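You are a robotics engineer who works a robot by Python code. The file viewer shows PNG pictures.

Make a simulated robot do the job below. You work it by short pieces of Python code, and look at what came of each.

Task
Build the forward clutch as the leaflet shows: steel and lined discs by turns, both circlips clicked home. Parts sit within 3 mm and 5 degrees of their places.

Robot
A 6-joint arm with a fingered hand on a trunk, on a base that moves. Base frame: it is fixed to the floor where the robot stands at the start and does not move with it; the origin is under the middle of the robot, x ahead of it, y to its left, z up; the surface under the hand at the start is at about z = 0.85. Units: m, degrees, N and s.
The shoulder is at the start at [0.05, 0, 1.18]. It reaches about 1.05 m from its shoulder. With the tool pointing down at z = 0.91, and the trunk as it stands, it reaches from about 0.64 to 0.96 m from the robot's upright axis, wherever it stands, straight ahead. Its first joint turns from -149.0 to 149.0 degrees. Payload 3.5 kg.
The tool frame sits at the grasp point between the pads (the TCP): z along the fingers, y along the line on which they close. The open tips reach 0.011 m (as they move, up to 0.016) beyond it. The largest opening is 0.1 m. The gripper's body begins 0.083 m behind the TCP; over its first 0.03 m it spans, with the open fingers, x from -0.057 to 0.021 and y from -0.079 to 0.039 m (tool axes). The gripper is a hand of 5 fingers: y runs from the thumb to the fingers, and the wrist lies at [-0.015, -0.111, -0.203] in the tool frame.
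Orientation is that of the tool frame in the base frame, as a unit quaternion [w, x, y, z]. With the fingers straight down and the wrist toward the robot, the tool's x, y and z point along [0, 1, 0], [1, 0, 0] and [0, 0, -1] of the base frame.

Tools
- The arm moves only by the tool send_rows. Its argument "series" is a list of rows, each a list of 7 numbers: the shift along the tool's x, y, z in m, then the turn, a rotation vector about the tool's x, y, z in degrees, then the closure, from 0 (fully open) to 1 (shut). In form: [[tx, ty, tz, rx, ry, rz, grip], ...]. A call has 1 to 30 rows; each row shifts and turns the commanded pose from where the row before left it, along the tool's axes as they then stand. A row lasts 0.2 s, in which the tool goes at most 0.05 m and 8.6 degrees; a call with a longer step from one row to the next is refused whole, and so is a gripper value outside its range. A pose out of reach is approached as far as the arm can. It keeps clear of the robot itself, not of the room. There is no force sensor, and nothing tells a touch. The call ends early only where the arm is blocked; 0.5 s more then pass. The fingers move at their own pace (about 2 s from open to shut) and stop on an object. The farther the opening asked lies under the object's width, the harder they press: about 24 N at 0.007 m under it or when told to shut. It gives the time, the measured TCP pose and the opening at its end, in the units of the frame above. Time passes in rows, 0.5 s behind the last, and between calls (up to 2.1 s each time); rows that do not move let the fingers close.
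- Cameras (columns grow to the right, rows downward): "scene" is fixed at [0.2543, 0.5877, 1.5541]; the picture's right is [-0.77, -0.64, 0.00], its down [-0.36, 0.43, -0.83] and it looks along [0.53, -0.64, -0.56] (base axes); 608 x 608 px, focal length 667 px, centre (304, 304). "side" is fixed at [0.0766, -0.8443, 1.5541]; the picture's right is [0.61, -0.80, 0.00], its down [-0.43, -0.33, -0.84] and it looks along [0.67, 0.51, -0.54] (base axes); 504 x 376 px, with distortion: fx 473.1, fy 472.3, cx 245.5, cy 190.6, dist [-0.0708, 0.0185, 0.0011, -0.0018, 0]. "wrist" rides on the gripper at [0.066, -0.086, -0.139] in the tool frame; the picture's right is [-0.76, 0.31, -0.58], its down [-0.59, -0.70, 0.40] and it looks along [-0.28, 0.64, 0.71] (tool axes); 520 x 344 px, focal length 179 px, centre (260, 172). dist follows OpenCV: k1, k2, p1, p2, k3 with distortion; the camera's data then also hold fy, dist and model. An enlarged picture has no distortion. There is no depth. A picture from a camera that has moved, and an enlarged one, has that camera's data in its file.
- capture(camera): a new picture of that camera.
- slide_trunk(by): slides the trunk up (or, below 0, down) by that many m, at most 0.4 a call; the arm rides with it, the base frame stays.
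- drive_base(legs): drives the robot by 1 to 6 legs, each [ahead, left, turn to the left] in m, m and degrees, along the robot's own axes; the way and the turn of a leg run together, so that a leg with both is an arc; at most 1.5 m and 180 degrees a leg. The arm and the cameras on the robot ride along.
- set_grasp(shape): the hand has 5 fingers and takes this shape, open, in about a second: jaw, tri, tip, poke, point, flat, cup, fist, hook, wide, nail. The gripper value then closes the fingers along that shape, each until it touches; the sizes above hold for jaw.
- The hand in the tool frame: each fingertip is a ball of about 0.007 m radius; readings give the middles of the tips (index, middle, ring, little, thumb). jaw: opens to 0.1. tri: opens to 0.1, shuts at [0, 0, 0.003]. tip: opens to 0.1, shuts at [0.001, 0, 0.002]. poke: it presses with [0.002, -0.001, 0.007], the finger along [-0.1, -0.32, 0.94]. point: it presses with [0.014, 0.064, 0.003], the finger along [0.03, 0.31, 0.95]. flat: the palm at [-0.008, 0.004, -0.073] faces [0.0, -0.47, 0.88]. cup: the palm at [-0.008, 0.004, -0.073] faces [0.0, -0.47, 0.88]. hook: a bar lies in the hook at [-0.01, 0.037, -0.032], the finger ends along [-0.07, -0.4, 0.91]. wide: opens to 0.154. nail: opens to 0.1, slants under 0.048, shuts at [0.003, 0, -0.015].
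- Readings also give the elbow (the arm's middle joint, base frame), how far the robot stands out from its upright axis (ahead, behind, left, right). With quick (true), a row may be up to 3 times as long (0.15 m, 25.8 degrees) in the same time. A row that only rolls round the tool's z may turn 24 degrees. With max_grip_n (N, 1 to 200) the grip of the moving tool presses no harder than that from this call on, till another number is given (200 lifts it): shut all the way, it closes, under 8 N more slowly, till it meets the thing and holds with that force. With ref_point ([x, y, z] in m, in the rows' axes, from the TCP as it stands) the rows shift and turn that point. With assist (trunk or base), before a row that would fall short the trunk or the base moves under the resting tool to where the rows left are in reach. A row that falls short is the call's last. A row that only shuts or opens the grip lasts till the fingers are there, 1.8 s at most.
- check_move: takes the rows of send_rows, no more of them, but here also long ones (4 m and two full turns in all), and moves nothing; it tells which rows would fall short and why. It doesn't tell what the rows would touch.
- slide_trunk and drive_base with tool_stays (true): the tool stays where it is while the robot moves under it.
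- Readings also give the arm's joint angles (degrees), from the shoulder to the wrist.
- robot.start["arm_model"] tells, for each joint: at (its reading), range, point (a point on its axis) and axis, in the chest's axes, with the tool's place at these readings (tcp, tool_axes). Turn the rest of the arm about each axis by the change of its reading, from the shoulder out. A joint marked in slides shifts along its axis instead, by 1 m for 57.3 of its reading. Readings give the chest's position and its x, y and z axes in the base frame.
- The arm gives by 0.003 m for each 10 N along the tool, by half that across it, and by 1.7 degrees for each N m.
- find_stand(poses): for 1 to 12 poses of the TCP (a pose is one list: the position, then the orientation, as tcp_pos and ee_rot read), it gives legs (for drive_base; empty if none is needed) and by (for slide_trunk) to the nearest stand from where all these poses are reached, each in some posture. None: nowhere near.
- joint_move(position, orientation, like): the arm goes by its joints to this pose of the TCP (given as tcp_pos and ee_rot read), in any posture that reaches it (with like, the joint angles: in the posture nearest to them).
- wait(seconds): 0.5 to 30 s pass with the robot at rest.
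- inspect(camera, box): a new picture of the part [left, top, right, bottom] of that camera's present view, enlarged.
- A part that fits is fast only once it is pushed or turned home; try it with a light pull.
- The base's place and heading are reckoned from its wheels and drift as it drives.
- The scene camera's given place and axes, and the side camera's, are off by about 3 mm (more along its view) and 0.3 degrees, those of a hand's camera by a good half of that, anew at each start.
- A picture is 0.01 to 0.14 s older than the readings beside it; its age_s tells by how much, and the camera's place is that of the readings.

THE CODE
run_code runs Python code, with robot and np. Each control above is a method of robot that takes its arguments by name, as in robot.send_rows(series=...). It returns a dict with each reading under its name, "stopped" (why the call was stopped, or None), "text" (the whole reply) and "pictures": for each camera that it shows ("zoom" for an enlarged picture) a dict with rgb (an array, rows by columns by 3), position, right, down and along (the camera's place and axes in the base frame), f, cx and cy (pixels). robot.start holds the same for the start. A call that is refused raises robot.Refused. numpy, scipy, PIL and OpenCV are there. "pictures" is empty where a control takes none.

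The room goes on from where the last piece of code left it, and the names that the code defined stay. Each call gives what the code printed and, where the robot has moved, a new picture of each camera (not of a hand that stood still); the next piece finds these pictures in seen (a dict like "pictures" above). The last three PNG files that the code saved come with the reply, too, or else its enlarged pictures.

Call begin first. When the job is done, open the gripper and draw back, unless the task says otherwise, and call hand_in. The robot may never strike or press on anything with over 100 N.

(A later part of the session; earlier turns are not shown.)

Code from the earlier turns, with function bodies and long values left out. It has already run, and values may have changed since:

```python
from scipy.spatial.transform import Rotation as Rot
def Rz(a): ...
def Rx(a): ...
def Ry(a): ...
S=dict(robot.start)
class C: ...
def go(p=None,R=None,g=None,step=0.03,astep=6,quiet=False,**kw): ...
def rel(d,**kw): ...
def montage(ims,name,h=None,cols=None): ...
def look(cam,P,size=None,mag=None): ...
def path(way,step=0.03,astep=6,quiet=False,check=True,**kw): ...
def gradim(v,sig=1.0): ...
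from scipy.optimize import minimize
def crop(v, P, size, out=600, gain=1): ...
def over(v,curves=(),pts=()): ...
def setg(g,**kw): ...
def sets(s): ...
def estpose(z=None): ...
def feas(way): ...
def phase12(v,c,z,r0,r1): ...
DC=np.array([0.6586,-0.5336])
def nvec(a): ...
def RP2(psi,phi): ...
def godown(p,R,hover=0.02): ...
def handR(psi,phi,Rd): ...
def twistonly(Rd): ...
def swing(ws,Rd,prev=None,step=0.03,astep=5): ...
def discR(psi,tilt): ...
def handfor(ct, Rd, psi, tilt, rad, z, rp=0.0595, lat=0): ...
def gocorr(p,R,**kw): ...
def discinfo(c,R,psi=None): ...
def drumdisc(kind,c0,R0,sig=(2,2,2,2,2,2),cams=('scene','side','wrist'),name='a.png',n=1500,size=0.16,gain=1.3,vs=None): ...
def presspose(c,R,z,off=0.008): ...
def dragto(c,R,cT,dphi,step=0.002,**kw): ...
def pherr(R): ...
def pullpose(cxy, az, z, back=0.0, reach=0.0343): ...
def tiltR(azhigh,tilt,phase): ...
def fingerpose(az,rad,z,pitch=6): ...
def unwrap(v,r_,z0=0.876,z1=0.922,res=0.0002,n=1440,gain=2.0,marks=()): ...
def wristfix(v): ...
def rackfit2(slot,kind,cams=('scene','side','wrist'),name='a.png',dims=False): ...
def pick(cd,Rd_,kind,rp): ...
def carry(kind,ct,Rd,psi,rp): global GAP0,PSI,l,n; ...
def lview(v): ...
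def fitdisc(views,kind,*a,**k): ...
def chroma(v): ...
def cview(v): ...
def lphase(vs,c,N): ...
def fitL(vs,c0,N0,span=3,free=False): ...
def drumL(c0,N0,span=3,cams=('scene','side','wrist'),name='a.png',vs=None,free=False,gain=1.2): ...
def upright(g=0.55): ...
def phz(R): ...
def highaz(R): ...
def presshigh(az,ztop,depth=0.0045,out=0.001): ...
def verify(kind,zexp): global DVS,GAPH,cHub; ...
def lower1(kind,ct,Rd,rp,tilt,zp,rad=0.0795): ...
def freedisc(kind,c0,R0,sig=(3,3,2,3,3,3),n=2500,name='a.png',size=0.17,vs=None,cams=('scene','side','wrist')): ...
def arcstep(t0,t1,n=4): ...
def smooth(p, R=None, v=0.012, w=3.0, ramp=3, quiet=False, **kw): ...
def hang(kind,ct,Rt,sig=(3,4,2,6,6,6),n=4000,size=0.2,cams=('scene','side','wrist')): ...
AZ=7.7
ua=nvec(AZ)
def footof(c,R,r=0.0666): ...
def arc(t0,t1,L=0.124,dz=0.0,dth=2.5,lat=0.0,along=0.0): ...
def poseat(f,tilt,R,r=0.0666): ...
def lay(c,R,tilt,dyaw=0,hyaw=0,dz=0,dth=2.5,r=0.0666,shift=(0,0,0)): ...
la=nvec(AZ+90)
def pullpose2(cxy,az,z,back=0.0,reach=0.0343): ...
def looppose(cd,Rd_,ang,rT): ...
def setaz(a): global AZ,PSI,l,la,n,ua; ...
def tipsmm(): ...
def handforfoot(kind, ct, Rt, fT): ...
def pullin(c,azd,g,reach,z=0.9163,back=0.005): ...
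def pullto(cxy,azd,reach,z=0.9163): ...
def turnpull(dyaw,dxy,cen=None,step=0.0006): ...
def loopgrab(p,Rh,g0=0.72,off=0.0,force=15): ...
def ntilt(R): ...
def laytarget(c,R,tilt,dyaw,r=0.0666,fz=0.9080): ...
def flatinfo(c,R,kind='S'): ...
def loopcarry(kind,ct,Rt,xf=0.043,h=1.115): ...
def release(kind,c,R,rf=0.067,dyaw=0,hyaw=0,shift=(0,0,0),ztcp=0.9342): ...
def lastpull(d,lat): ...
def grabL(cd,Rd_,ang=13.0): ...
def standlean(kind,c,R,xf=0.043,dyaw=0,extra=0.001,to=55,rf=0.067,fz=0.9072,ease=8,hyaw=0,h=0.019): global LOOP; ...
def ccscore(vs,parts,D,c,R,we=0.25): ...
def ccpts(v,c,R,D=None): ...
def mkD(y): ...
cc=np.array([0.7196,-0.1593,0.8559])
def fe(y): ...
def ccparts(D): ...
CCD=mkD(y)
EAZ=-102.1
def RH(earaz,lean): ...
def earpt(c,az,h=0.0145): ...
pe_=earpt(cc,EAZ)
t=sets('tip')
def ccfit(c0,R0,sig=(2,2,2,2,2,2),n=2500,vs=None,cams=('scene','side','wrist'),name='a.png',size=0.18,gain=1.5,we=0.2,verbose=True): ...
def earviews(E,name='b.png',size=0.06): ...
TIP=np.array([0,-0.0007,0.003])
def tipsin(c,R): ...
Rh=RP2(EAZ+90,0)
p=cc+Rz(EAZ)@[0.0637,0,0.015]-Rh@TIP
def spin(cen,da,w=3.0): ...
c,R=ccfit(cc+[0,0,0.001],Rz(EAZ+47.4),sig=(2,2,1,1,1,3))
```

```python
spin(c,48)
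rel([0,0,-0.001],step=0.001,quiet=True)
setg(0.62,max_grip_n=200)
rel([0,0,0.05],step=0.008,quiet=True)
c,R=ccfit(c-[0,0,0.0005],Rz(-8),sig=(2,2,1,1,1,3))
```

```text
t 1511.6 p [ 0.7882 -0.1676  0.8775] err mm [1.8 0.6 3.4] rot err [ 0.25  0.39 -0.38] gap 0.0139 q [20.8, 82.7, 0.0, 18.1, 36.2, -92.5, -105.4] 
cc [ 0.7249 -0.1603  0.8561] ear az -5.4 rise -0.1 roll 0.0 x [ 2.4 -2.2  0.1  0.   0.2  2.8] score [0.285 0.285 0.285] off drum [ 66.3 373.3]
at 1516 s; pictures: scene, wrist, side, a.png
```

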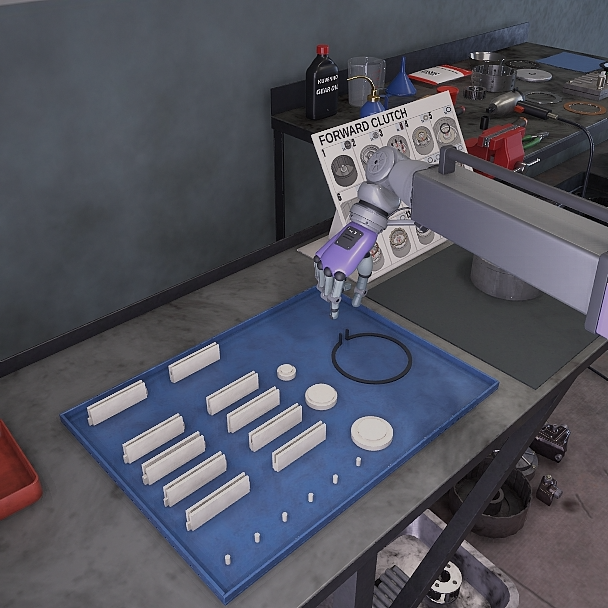

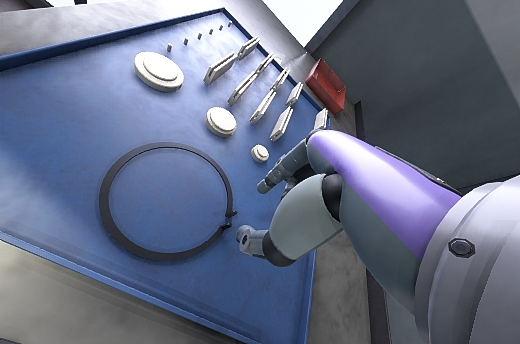

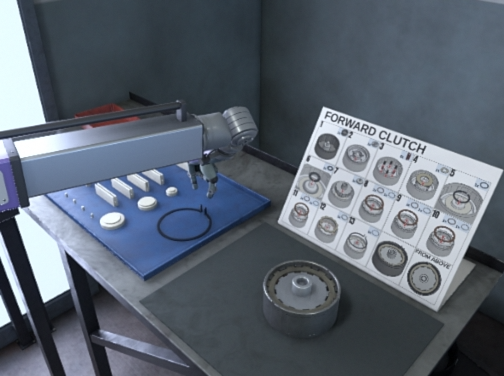

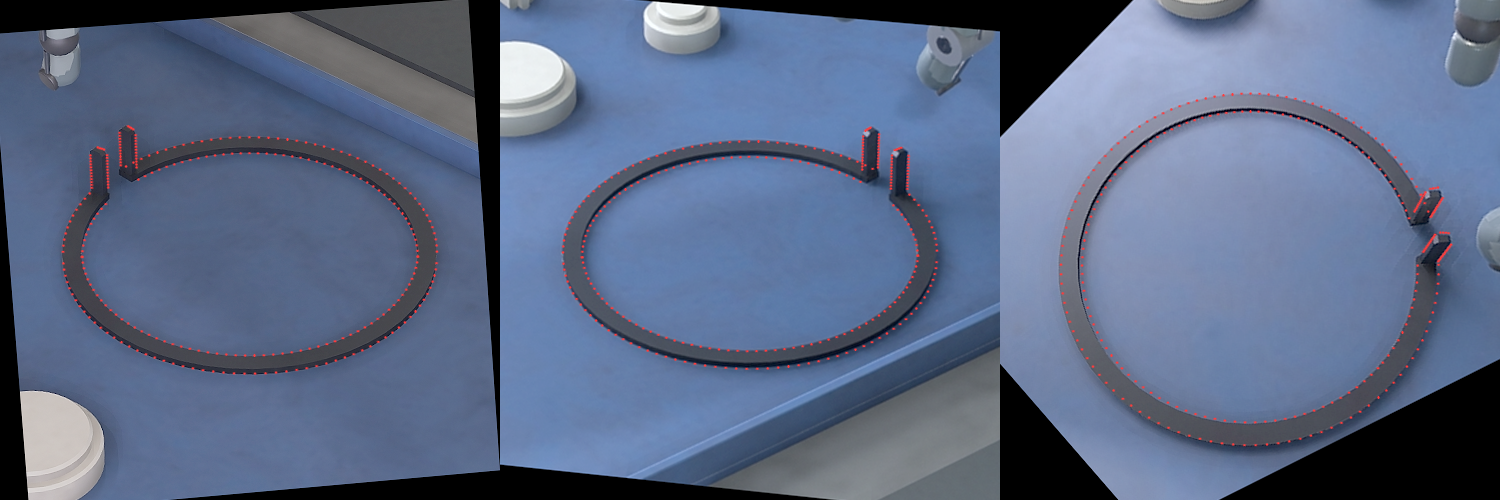

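```python
cc,Rc=c.copy(),R.copy();EAZ=-5.4
Rh=RP2(EAZ-90,0);p=cc+Rz(EAZ)@[0.0637,0,0.016]-Rh@TIP
path([(np.r_[C.p[:2]-[0.02,0],0.955],RP2(50,0),C.g),(np.r_[p[:2]-[0.02,0],0.955],RP2(-20,0),C.g),(np.r_[p[:2],0.93],Rh,C.g)],step=0.02,astep=7,quiet=True)
c,R=ccfit(cc,Rc,sig=(1,1,1,1,1,1),n=800)
go(p+[0,0,0.03],Rh,step=0.012,quiet=True);gocorr(p+[0,0,0.006],Rh,step=0.006,quiet=True);gocorr(p,Rh,step=0.002)
tipsin(cc,Rz(EAZ));tipsin(c,R)
earviews(p)
```

```text
cc [ 0.725  -0.1599  0.8562] ear az -5.5 rise 0.1 roll 0.1 x [ 0.1  0.4  0.1  0.  -0.3 -0.2] score [0.287 0.287 0.287] off drum [ 66.4 373.7]
t 1524.7 p [ 0.7882 -0.1659  0.8753] err mm [1.7 2.  1.1] rot err [ 0.31  0.31 -0.11] gap 0.04 q [4.3, 82.3, 0.0, 15.0, -37.0, -84.3, 95.2] 
tips in ring frame [[63.0, -26.9, 14.6], [62.9, 26.0, 15.8]] gap 0.04
tips in ring frame [[62.9, -27.2, 14.4], [62.8, 25.7, 15.6]] gap 0.04
at 1525 s; pictures: scene, wrist, side, a.png, b.png
```

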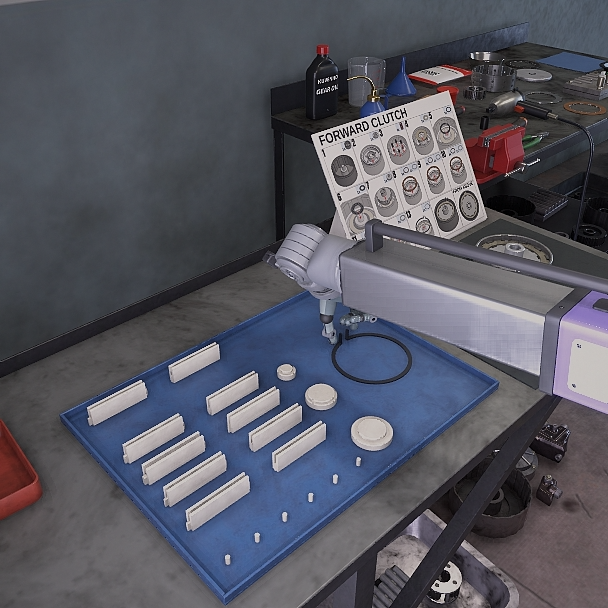

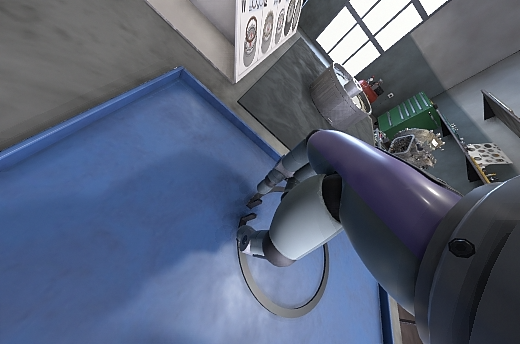

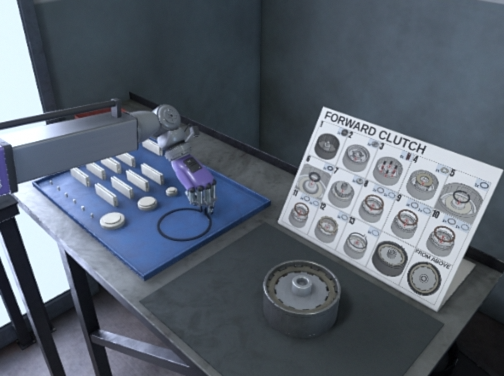

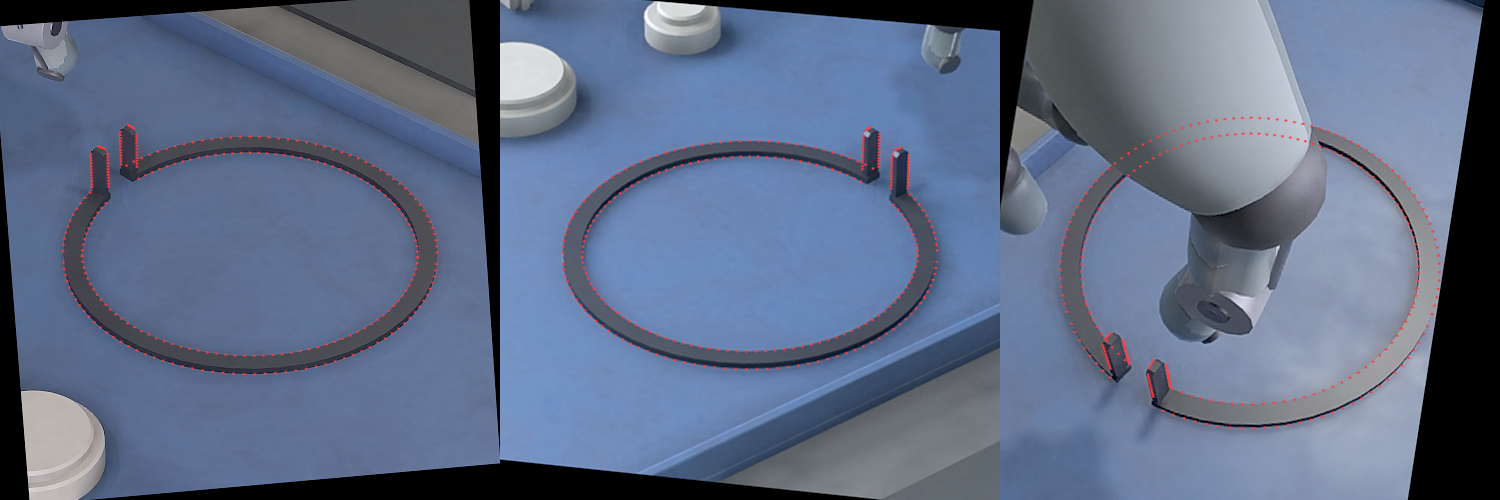

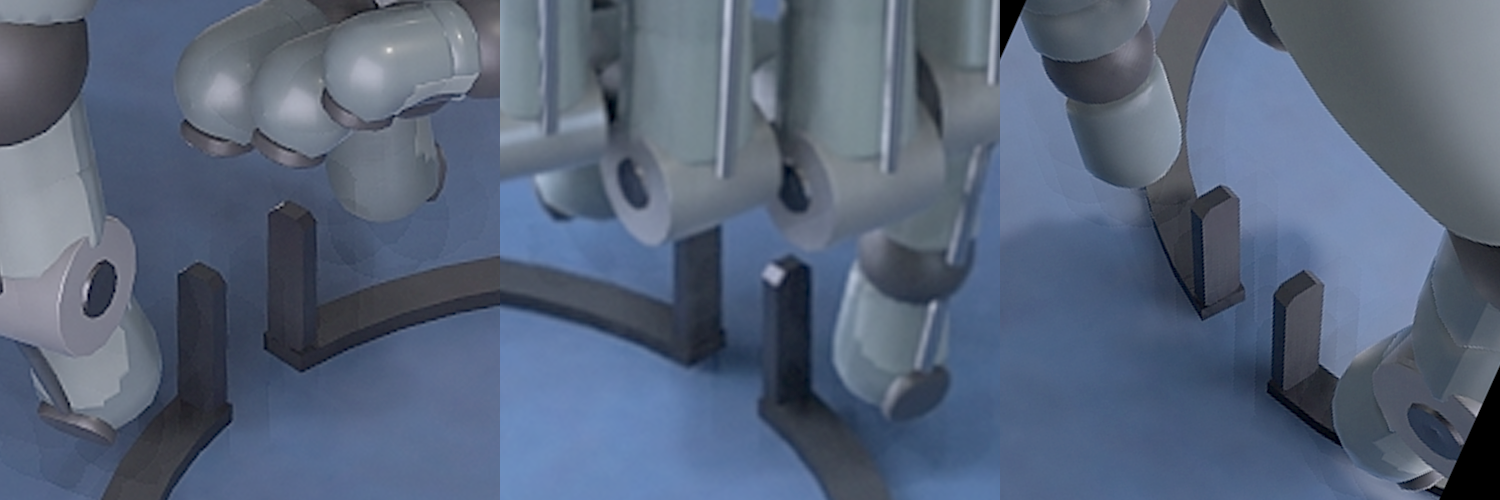

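```python
rel(nvec(EAZ)*-0.0004+[0,0,0.0005],step=0.001,quiet=True)
setg(0.75,max_grip_n=12);setg(0.9);tipsin(cc,Rc)
PIN=np.array([0.0627,0,0.0157])
def ccpose(foot,az,rise,fz=-0.0012):
    R=Rz(az)@Ry(-rise);return foot-R@np.array([-0.0672,0,fz]),R
def ccarc(foot,az,t0,t1,dth=2.5,shift=(0,0,0)):
    m=int(np.ceil(abs(t1-t0)/dth));wts=np.convolve(np.ones(m),np.ones(3));s=np.cumsum(wts)/wts.sum();p0=C.p.copy()
    def pin(t): c_,R_=ccpose(foot,az,t);return c_+R_@PIN
    path([(p0+pin(t0+(t1-t0)*k)-pin(t0)+np.array(shift)*k,C.R,C.g) for k in s],step=0.02)
    return ccpose(foot+np.array(shift),az,t1)
foot=cc+Rc@[-0.0672,0,-0.0012]
cg,Rg=ccarc(foot,EAZ,0,45)
c,R=ccfit(cg,Rg,sig=(2,2,2,2,3,2));tipsin(c,R)
```

```text
tips in ring frame [[65.1, -15.8, 16.0], [63.6, 13.2, 17.4]] gap 0.0133
t 1532.4 p [ 0.7397 -0.1618  0.9631] err mm [3.4 1.4 1.5] rot err [ 0.3   0.19 -0.11] gap 0.0124 q [4.3, 89.0, 0.0, 11.7, -36.8, -89.7, 91.3] 
cc [ 0.7003 -0.1573  0.9031] ear az -3.1 rise 44.2 roll 1.2 x [-3.2  0.7  2.7  2.6  0.9  0.8] score [0.133 0.132 0.13 ] off drum [ 41.7 376.3]
tips in ring frame [[68.0, -14.9, 12.8], [67.7, 13.6, 12.0]] gap 0.0124
at 1532 s; pictures: scene, wrist, side, a.png
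```

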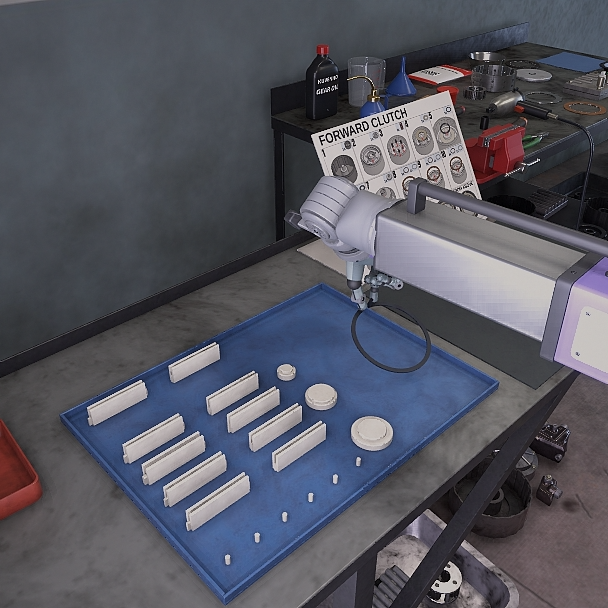

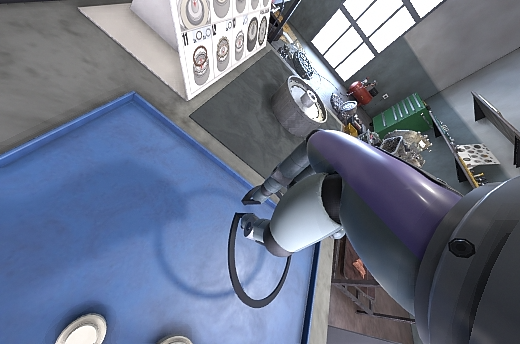

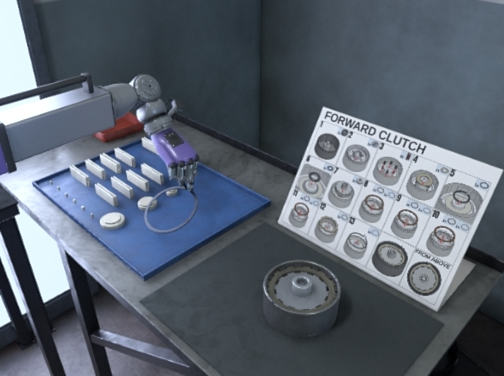

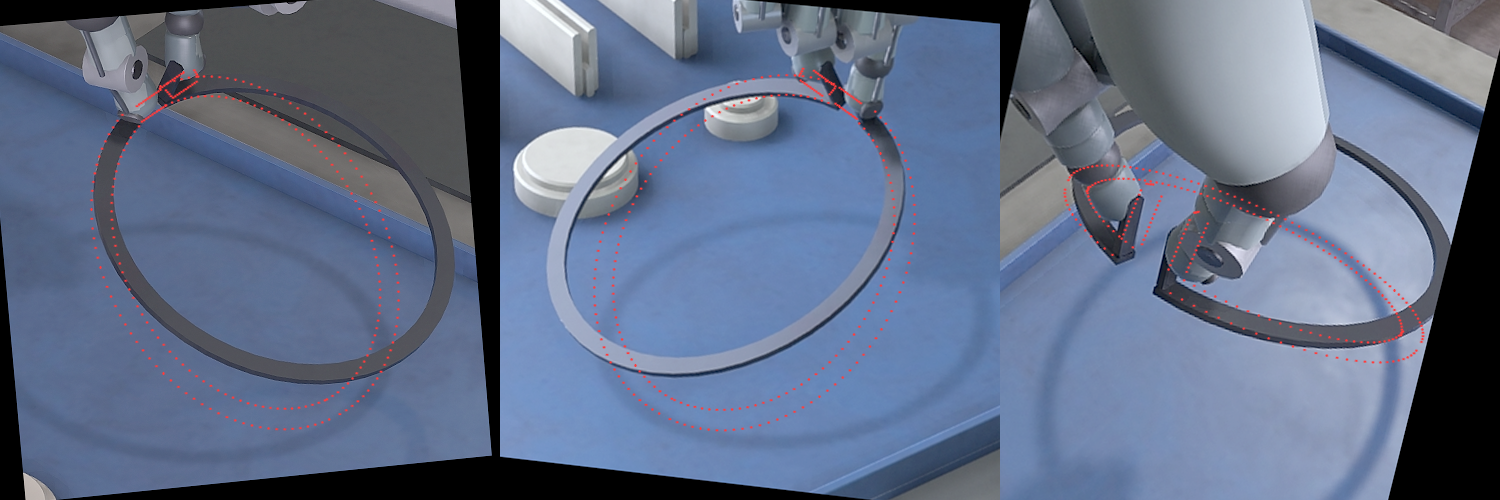

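```python
def cchand(rise,az=None):
    pe,Re=estpose();az=np.degrees(np.arctan2(Re[1,0],Re[0,0])) if az is None else az
    R=Rz(az)@Ry(-rise);return pe+Re@TIP-R@PIN,R
def ccheld(rises=range(0,85,3),sig=(2,2,2,3,3,3),n=2500,**kw):
    c0,_=cchand(np.mean(list(rises)));vs=[look(k_,c0,0.22) for k_ in ('scene','side','wrist')];parts=ccparts(CCD)
    blur=[]
    for v in vs:
        b={k_:v[k_] for k_ in v if k_ not in('gx','gy')};gradim(b,v['f']*0.0015/np.linalg.norm(c0-v['position']));b['gx']*=2;b['gy']*=2;blur.append(b)
    pe,Re=estpose();az=np.degrees(np.arctan2(Re[1,0],Re[0,0]));cand=[]
    for r_ in rises:
        for da in (-6,-3,0,3,6):
            for ro_ in (-4,0,4):
                R=Rz(az+da)@Rx(ro_)@Ry(-r_);c=pe+Re@TIP-R@PIN;cand.append((-ccscore(blur,parts,CCD,c,R,we=0),c,R))
    cand.sort(key=lambda a:a[0]);c,R=ccfit(cand[0][1],cand[0][2],sig=sig,n=n,vs=vs,**kw);tipsin(c,R);return c,R
c,R=ccheld(range(10,50,2))
earviews(C.p)
```

```text
cc [ 0.6886 -0.1563  0.9197] ear az -6.4 rise 23.6 roll -0.8 x [ 0.7 -1.4 -0.3 -0.   0.4  2. ] score [0.254 0.254 0.254] off drum [ 30.  377.3]
tips in ring frame [[63.8, -14.1, 15.3], [62.7, 14.4, 15.9]] gap 0.0124
at 1532 s; pictures: a.png, b.png
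```

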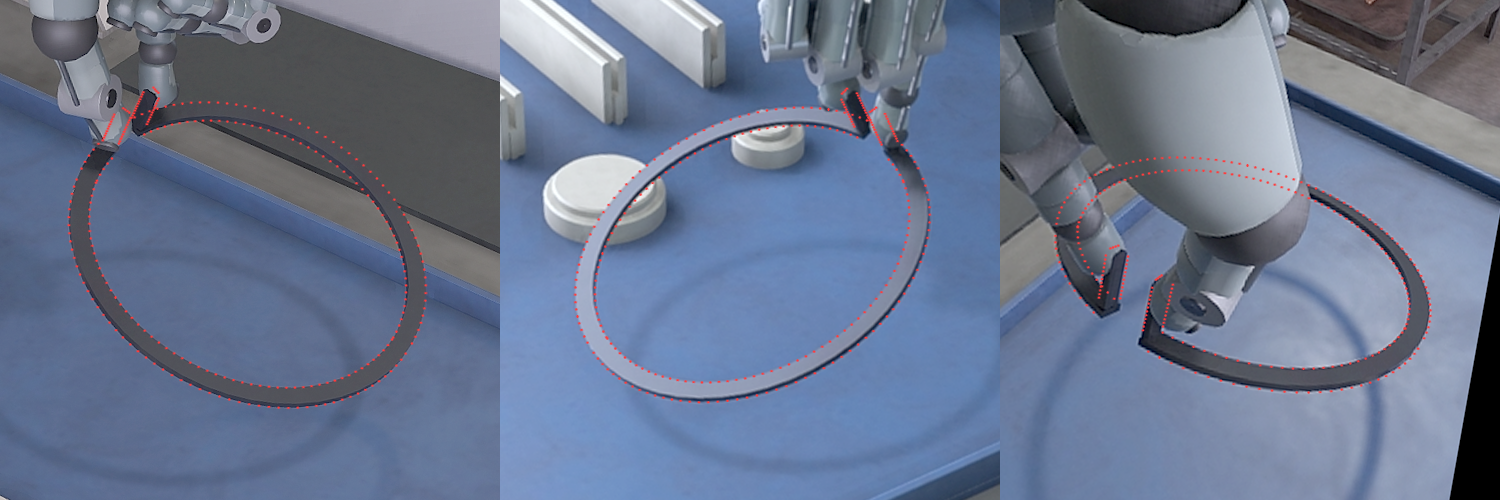

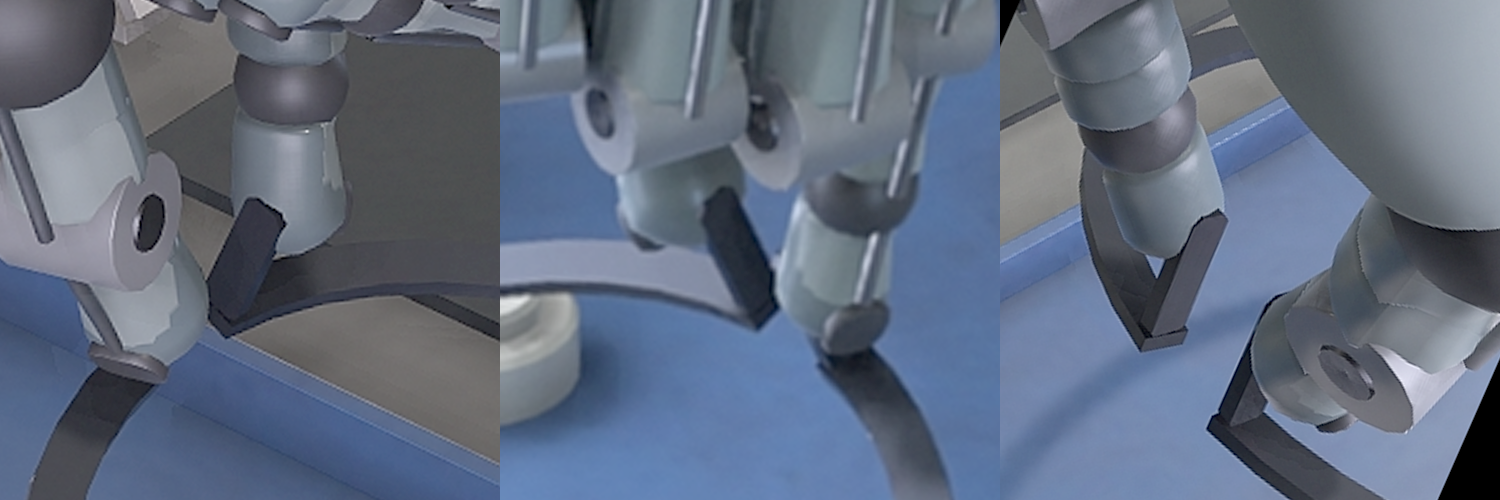

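```python
for k in range(2):
    robot.wait(seconds=4)
    c,R=ccheld(range(15,80,3))
```

```text
cc [ 0.6946 -0.1581  0.9141] ear az -3.6 rise 30.4 roll 2.5 x [ 1.  -0.9  1.6 -2.1  2.7 -0.5] score [0.25 0.25 0.25] off drum [ 36.  375.5]
tips in ring frame [[62.6, -12.7, 16.5], [62.0, 15.8, 15.2]] gap 0.0124
cc [ 0.701  -0.1577  0.9081] ear az -4.6 rise 37.9 roll 0.9 x [ 1.   1.  -0.5  1.1  1.2 -0.2] score [0.272 0.271 0.271] off drum [ 42.4 375.9]
tips in ring frame [[62.9, -14.0, 16.4], [62.2, 14.5, 16.1]] gap 0.0124
at 1540 s; pictures: scene, wrist, side, a.png
```

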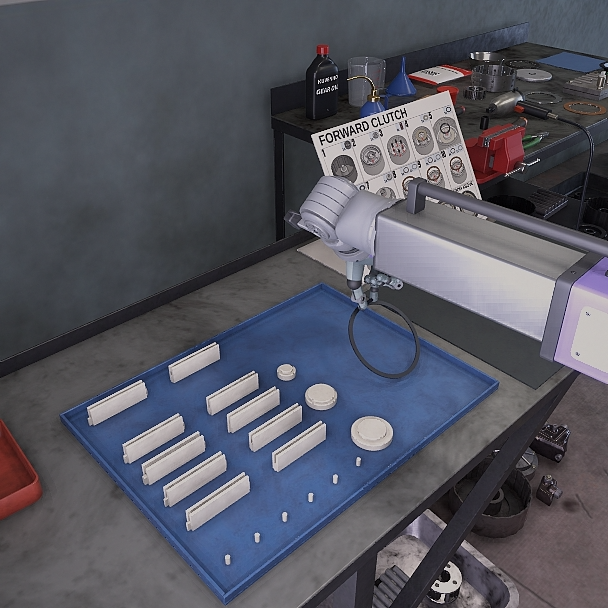

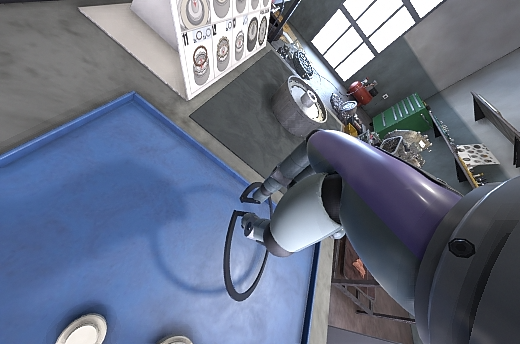

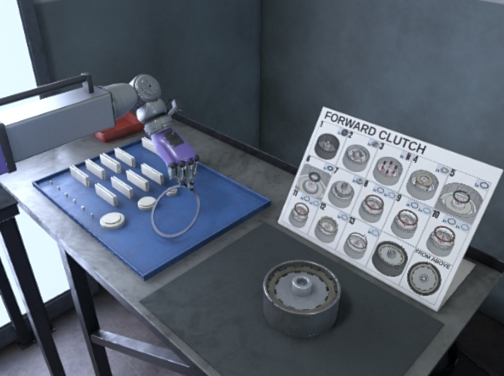

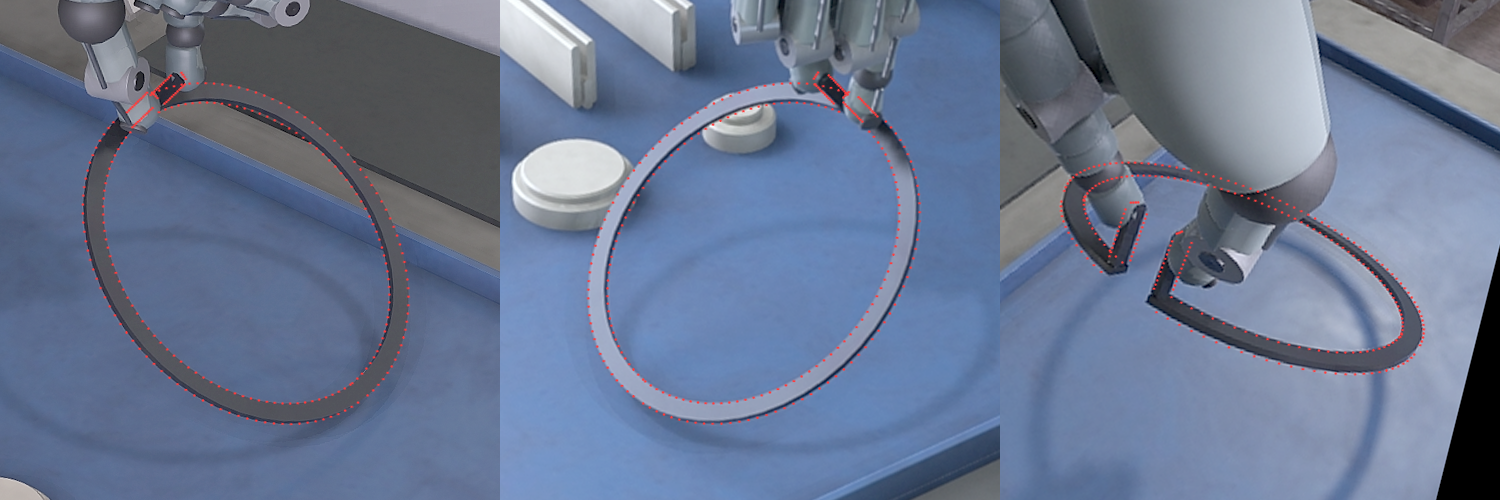

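```python
setaz(-7.3)
def ccrest(th,zf,RB=0.0675):
    # ring tilted th with its lowest point at zf, pushed toward the near side until it meets the bore
    R=Rz(AZ)@Ry(-th);a=np.radians(np.arange(8,352,0.25));e=np.stack([np.cos(a),np.sin(a),0*a],1)*CCD['ro']
    P=np.vstack([e+[0,0,z] for z in (-0.0012,0,0.0012)])@R.T;zc=zf-P[:,2].min();Q=P[P[:,2]+zc<0.9202]
    lat=np.abs(Q@la);al=Q@ua;x=(-np.sqrt(RB**2-lat**2)-al).max()
    return np.r_[DC,0]+ua*x+[0,0,zc],R
for th in (77,65,55,45,35,25,15,10,6,3,0):
    c_,R_=ccrest(th,0.9125 if th>20 else 0.911);pin=c_+R_@PIN;ft=c_+R_@[-0.0672,0,-0.0012]
    print(th,'centre',round((c_[:2]-DC)@ua[:2]*1000,1),'foot',round((ft[:2]-DC)@ua[:2]*1000,1),'pin',round((pin[:2]-DC)@ua[:2]*1000,1),round(pin[2],4))
Rh=RP2(AZ-90-0.8,0)
c_,R_=ccrest(65,0.9125);pT=c_+R_@PIN-Rh@TIP;pT[2]=1.07
smooth(np.r_[C.p[:2],1.04],v=0.008,quiet=True)
smooth(np.array([0.69,-0.35,1.07]),Rh,v=0.012,quiet=True)
smooth(pT,Rh,v=0.012)
robot.wait(seconds=5)
c,R=ccheld(range(45,82,2))
```

```text
77 centre -45.6 foot -59.5 pin -46.8 1.0429
65 centre -33.8 foot -61.1 pin -21.6 1.0374
55 centre -24.8 foot -62.3 pin -1.7 1.0286
45 centre -16.7 foot -63.4 pin 16.5 1.0163
35 centre -10.0 foot -64.4 pin 32.3 1.0009
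25 centre -4.9 foot -65.3 pin 45.2 0.9827
15 centre -1.6 foot -66.2 pin 54.9 0.9609
10 centre -0.9 foot -66.9 pin 58.1 0.9502
6 centre -0.5 foot -67.2 pin 60.2 0.9414
3 centre -0.3 foot -67.4 pin 61.5 0.9347
0 centre -0.3 foot -67.5 pin 62.4 0.9279
t 1551.9 p [ 0.6382 -0.531   1.0699] err mm [ 1.1  0.6 -0.1] rot err [-0.2   0.36 -0.05] gap 0.013 q [35.4, 97.4, 0.0, 14.2, -33.1, -80.3, 63.3] 
cc [ 0.6054 -0.5253  1.0119] ear az -9.2 rise 44.0 roll 1.5 x [ 0.2  1.  -0.1  0.3  1.  -1.9] score [0.248 0.248 0.248] off drum [-53.2   8.3]
tips in ring frame [[63.4, -13.2, 16.1], [62.9, 15.2, 16.1]] gap 0.013
at 1557 s; pictures: scene, wrist, side, a.png
```

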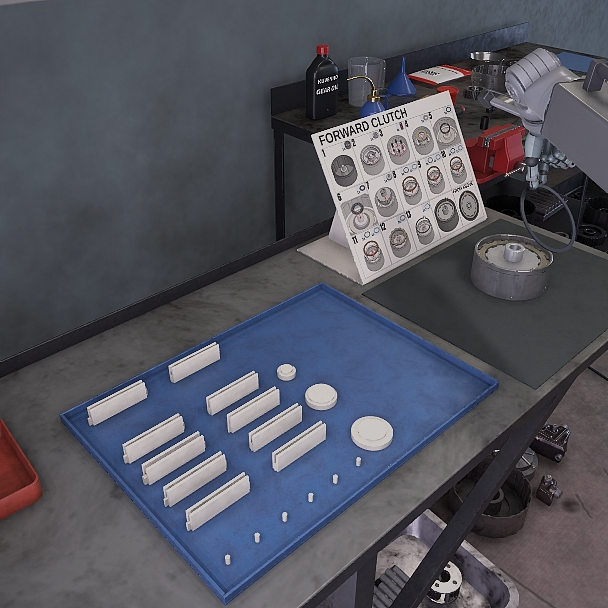

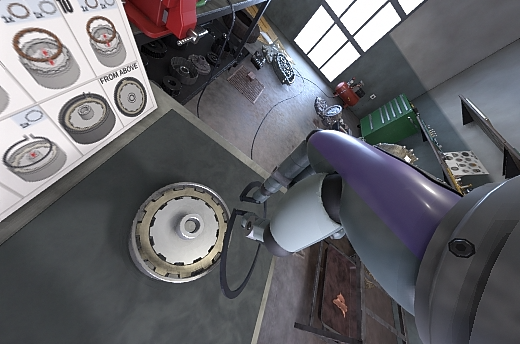

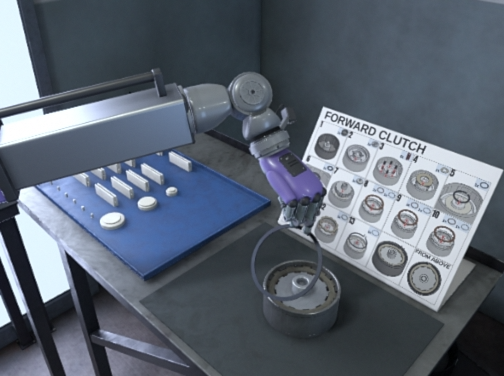

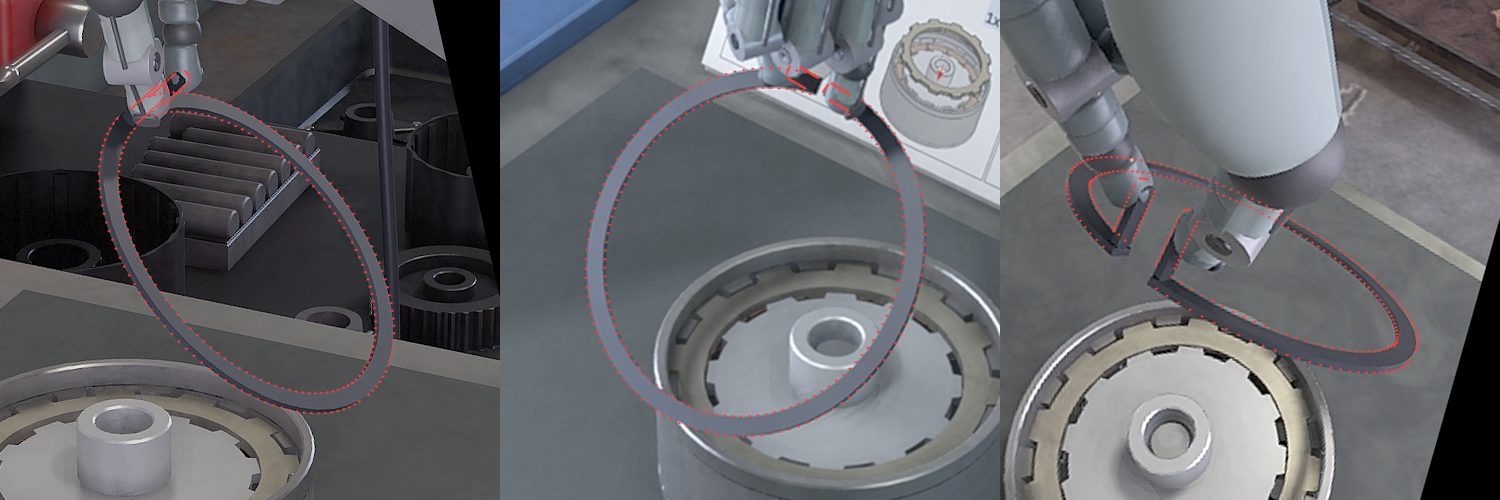

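```python
def rise(R): return np.degrees(np.arctan2(R[2,0],R[2,2]))
def ccinfo(c,R):
    th=rise(R);ft=c+R@[-0.0672,0,-0.0012];pin=c+R@PIN;c_,R_=ccrest(max(th,0),max(ft[2],0.905))if ft[2]<0.9195 else (c,R)
    print('rise %.1f centre along %.1f lat %.1f | foot along %.1f lat %.1f z %.4f | pin along %.1f lat %.1f z %.4f | room to bore %.1f'%(th,(c[:2]-DC)@ua[:2]*1e3,(c[:2]-DC)@la[:2]*1e3,(ft[:2]-DC)@ua[:2]*1e3,(ft[:2]-DC)@la[:2]*1e3,ft[2],(pin[:2]-DC)@ua[:2]*1e3,(pin[:2]-DC)@la[:2]*1e3,pin[2],(c-c_)@ua*1e3))
def ccmove(c,R,cT,RT,**kw):
    A=RT@R.T;smooth(cT+A@(C.p-c),A@C.R,**kw)
c_,R_=ccrest(rise(R),0.9130)
ccmove(c,R,c_+[0,0,0.03],R_,v=0.008,quiet=True)
smooth(C.p-[0,0,0.024],v=0.005)
c,R=ccfit(c_+[0,0,0.006],R_,sig=(2,2,2,2,2,2));tipsin(c,R);ccinfo(c,R)
```

```text
t 1560.6 p [ 0.6748 -0.5353  1.0256] err mm [ 0.2 -0.   0.9] rot err [ 0.35  0.21 -0.31] gap 0.013 q [33.9, 93.6, 0.0, 15.6, -34.4, -76.6, 65.7] 
cc [ 0.6434 -0.5311  0.9665] ear az -6.8 rise 44.4 roll -0.1 x [ 0.5  0.5 -0.6  0.3 -0.4  0.5] score [0.242 0.242 0.242] off drum [-15.2   2.5]
tips in ring frame [[62.8, -13.7, 17.1], [62.8, 14.7, 17.1]] gap 0.013
rise 44.4 centre along -15.4 lat 0.5 | foot along -62.6 lat -0.0 z 0.9186 | pin along 18.4 lat 1.0 z 1.0216 | room to bore 3.8
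at 1561 s; pictures: scene, wrist, side, a.png
```

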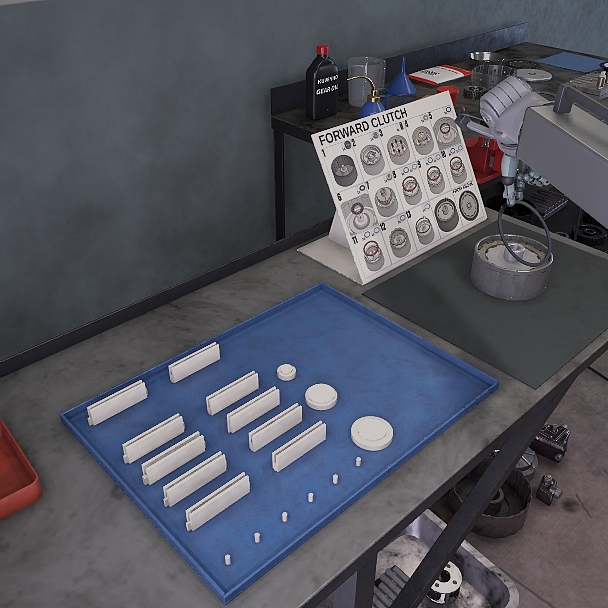

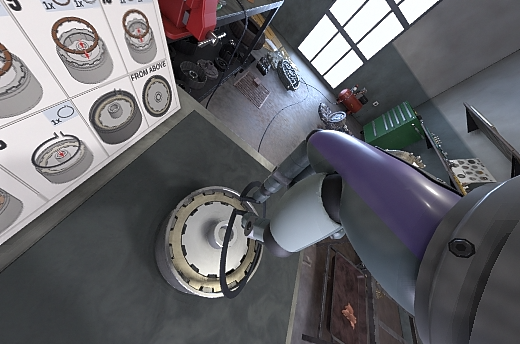

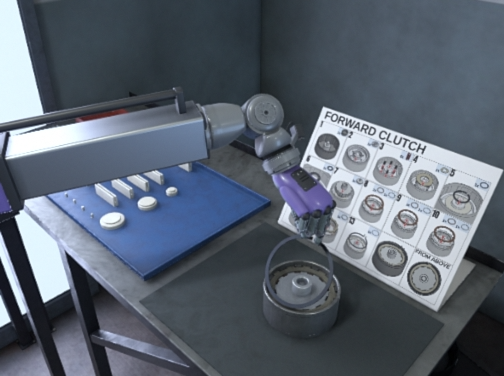

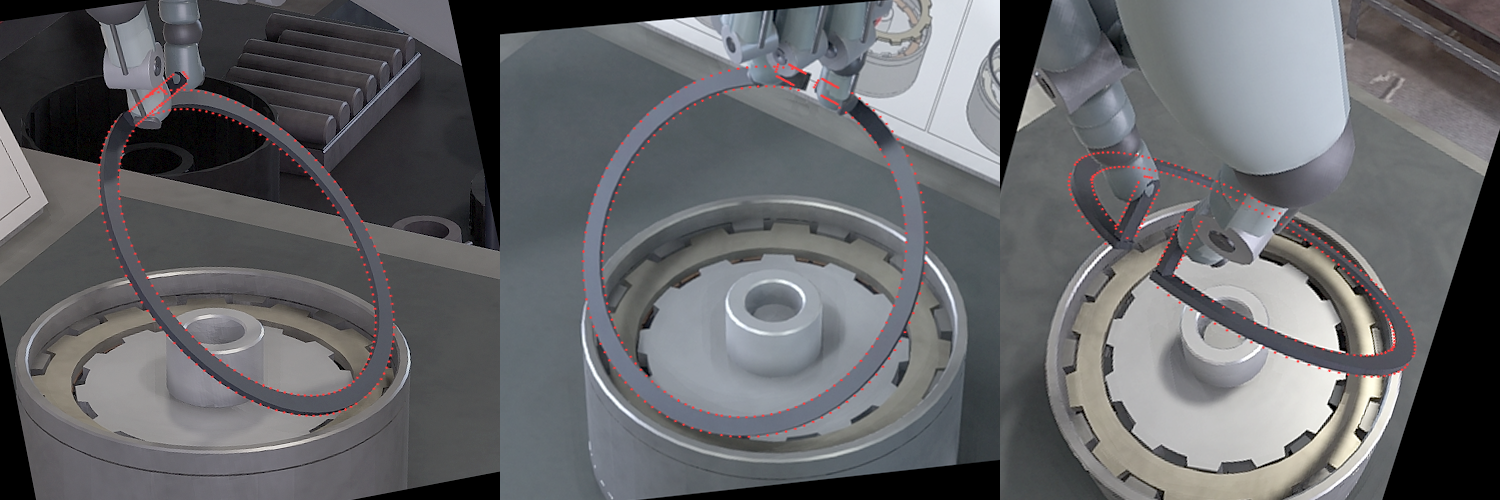

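```python
def ccpath(c,R,seq,push=0.0,step=0.004):
    off=C.p-(c+R@PIN);way=[]
    for th,zf in seq:
        c_,R_=ccrest(th,zf);way.append((c_+R_@PIN+off-ua*push,C.R,C.g))
    path(way,step=step);return c_,R_
seq=[(44.4,0.9165),(44.4,0.9138)]+[(t_,0.9138-(44-t_)*0.00006) for t_ in np.arange(43,24.9,-1.5)]
cg,Rg=ccpath(c,R,seq)
c,R=ccfit(cg,Rg,sig=(2,2,2,2,2,2));tipsin(c,R);ccinfo(c,R)
```

```text
t 1563.9 p [ 0.7027 -0.5387  0.9866] err mm [1.6 0.9 0.6] rot err [ 0.35  0.21 -0.31] gap 0.013 q [33.0, 90.6, 0.0, 16.9, -35.1, -74.7, 68.2] 
cc [ 0.6545 -0.5338  0.9406] ear az -7.0 rise 27.0 roll -0.5 x [ 0.2 -0.7 -1.8 -0.4 -2.1  0.5] score [0.229 0.229 0.229] off drum [-4.1 -0.2]
tips in ring frame [[63.0, -13.7, 15.8], [61.8, 14.3, 15.1]] gap 0.013
rise 27.0 centre along -4.0 lat -0.7 | foot along -63.3 lat -1.3 z 0.9090 | pin along 44.7 lat -0.1 z 0.9830 | room to bore 1.0
at 1564 s; pictures: scene, wrist, side, a.png
```

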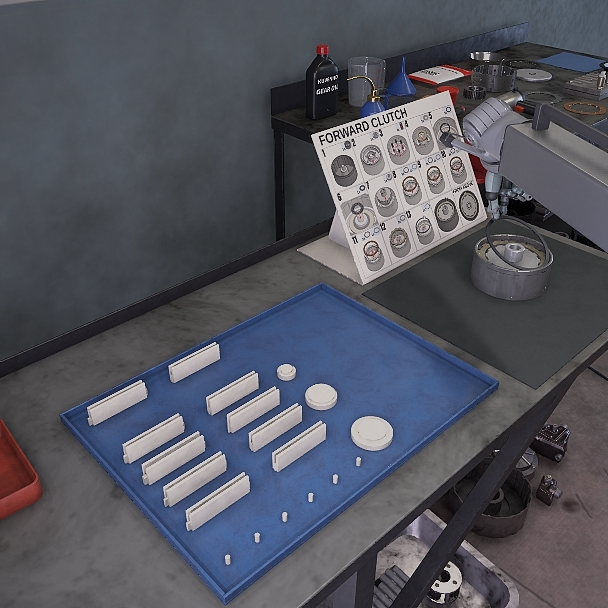

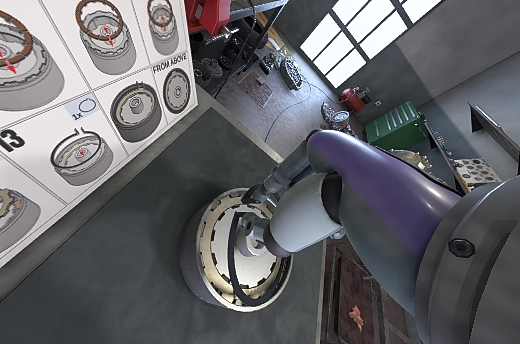

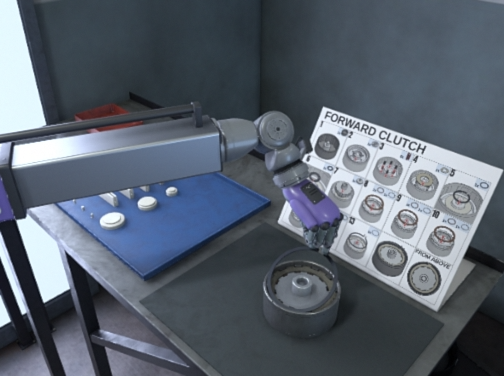

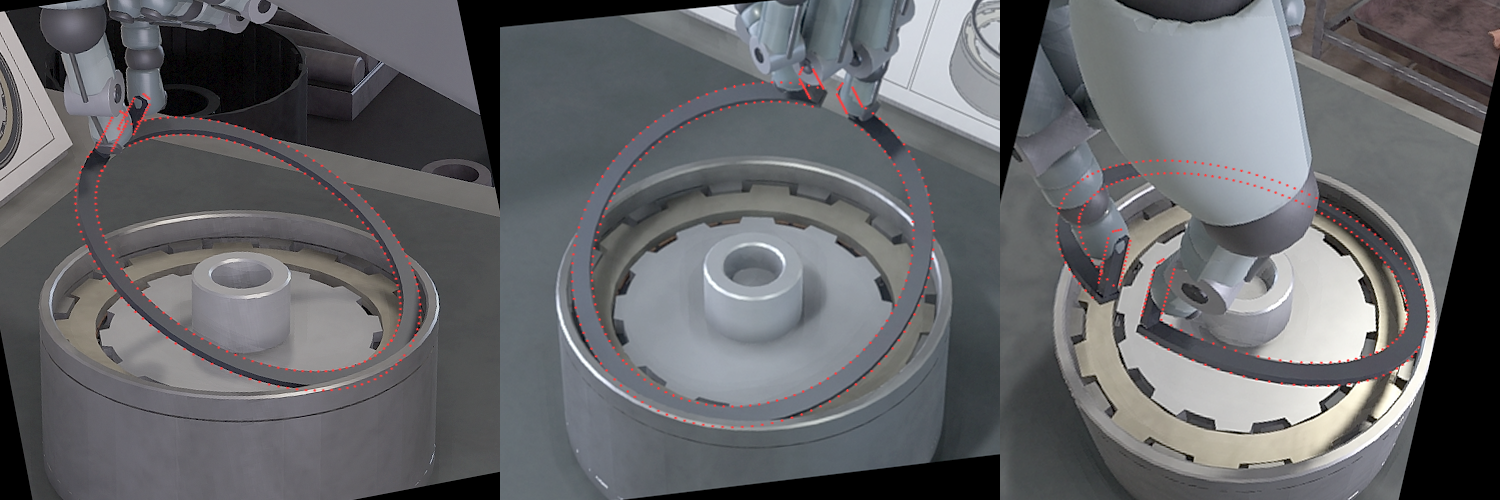

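```python
F_=np.r_[DC,0.911]-ua*0.063
ve=[look(k_,F_,0.07) for k_ in ('scene','side','wrist')]
montage([crop(v,F_,0.06,500,1.7) for v in ve],'b.png')
```

```text
at 1564 s; pictures: b.png
```

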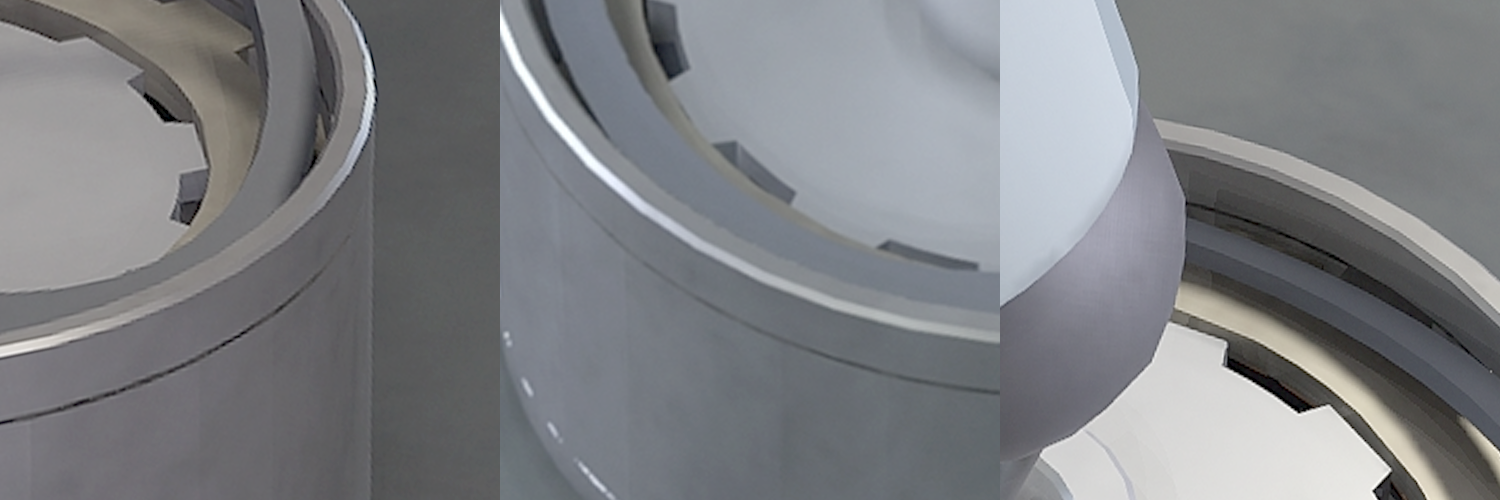

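```python
setg(0.95,max_grip_n=18);print(tipsmm()[0],tipsmm()[2])
foot=c+R@[-0.0672,0,-0.0012]
cg,Rg=ccarc(foot,AZ,27,16,dth=2,shift=la*0.0005)
c,R=ccfit(cg,Rg,sig=(2,2,2,2,2,2),name='b.png');tipsin(c,R);ccinfo(c,R)
p0=C.p.copy()
path([(p0+[0,0,0.007],C.R,C.g),(p0+[0,0,0.007]-ua*0.0035,C.R,C.g),(p0+[0,0,0.005]-ua*0.0035,C.R,C.g),(p0+[0,0,0.002]-ua*0.0033,C.R,C.g)],step=0.02)
c,R=ccfit(c+[0,0,0.002]-ua*0.003,R,sig=(2,2,2,2,2,2));tipsin(c,R);ccinfo(c,R)
```

```text
[4.8, 14.1, 4.2] [0.5, -13.5, 1.2]
t 1566.7 p [ 0.7136 -0.5402  0.9651] err mm [0.4 0.5 1.1] rot err [ 0.23  0.11 -0.08] gap 0.013 q [32.6, 89.0, 0.0, 17.5, -35.5, -73.5, 69.4] 
cc [ 0.6596 -0.5364  0.9287] ear az -3.6 rise 16.2 roll 1.5 x [ 0.4 -1.8 -0.1  2.6 -0.1  3.2] score [0.227 0.226 0.226] off drum [ 1.  -2.8]
tips in ring frame [[61.6, -15.6, 17.2], [63.0, 12.3, 15.5]] gap 0.013
rise 16.2 centre along 1.4 lat -2.6 | foot along -62.7 lat -6.2 z 0.9089 | pin along 57.2 lat 0.1 z 0.9612 | room to bore 3.0
t 1568.1 p [ 0.712  -0.5404  0.9669] err mm [ 2.1 -0.1  0.9] rot err [ 0.35  0.1  -0.08] gap 0.0129 q [32.7, 89.2, 0.0, 17.4, -35.5, -73.5, 69.1] 
cc [ 0.6596 -0.5308  0.9301] ear az -3.5 rise 17.3 roll -1.1 x [ 2.3  5.4 -1.5 -2.6 -1.2  0.9] score [0.222 0.222 0.221] off drum [1.  2.8]
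tips in ring frame [[59.8, -22.5, 16.8], [63.8, 4.3, 16.0]] gap 0.0129
rise 17.3 centre along 0.7 lat 2.9 | foot along -63.0 lat -1.7 z 0.9089 | pin along 55.7 lat 7.2 z 0.9637 | room to bore 2.5
at 1568 s; pictures: scene, wrist, side, b.png, a.png
```

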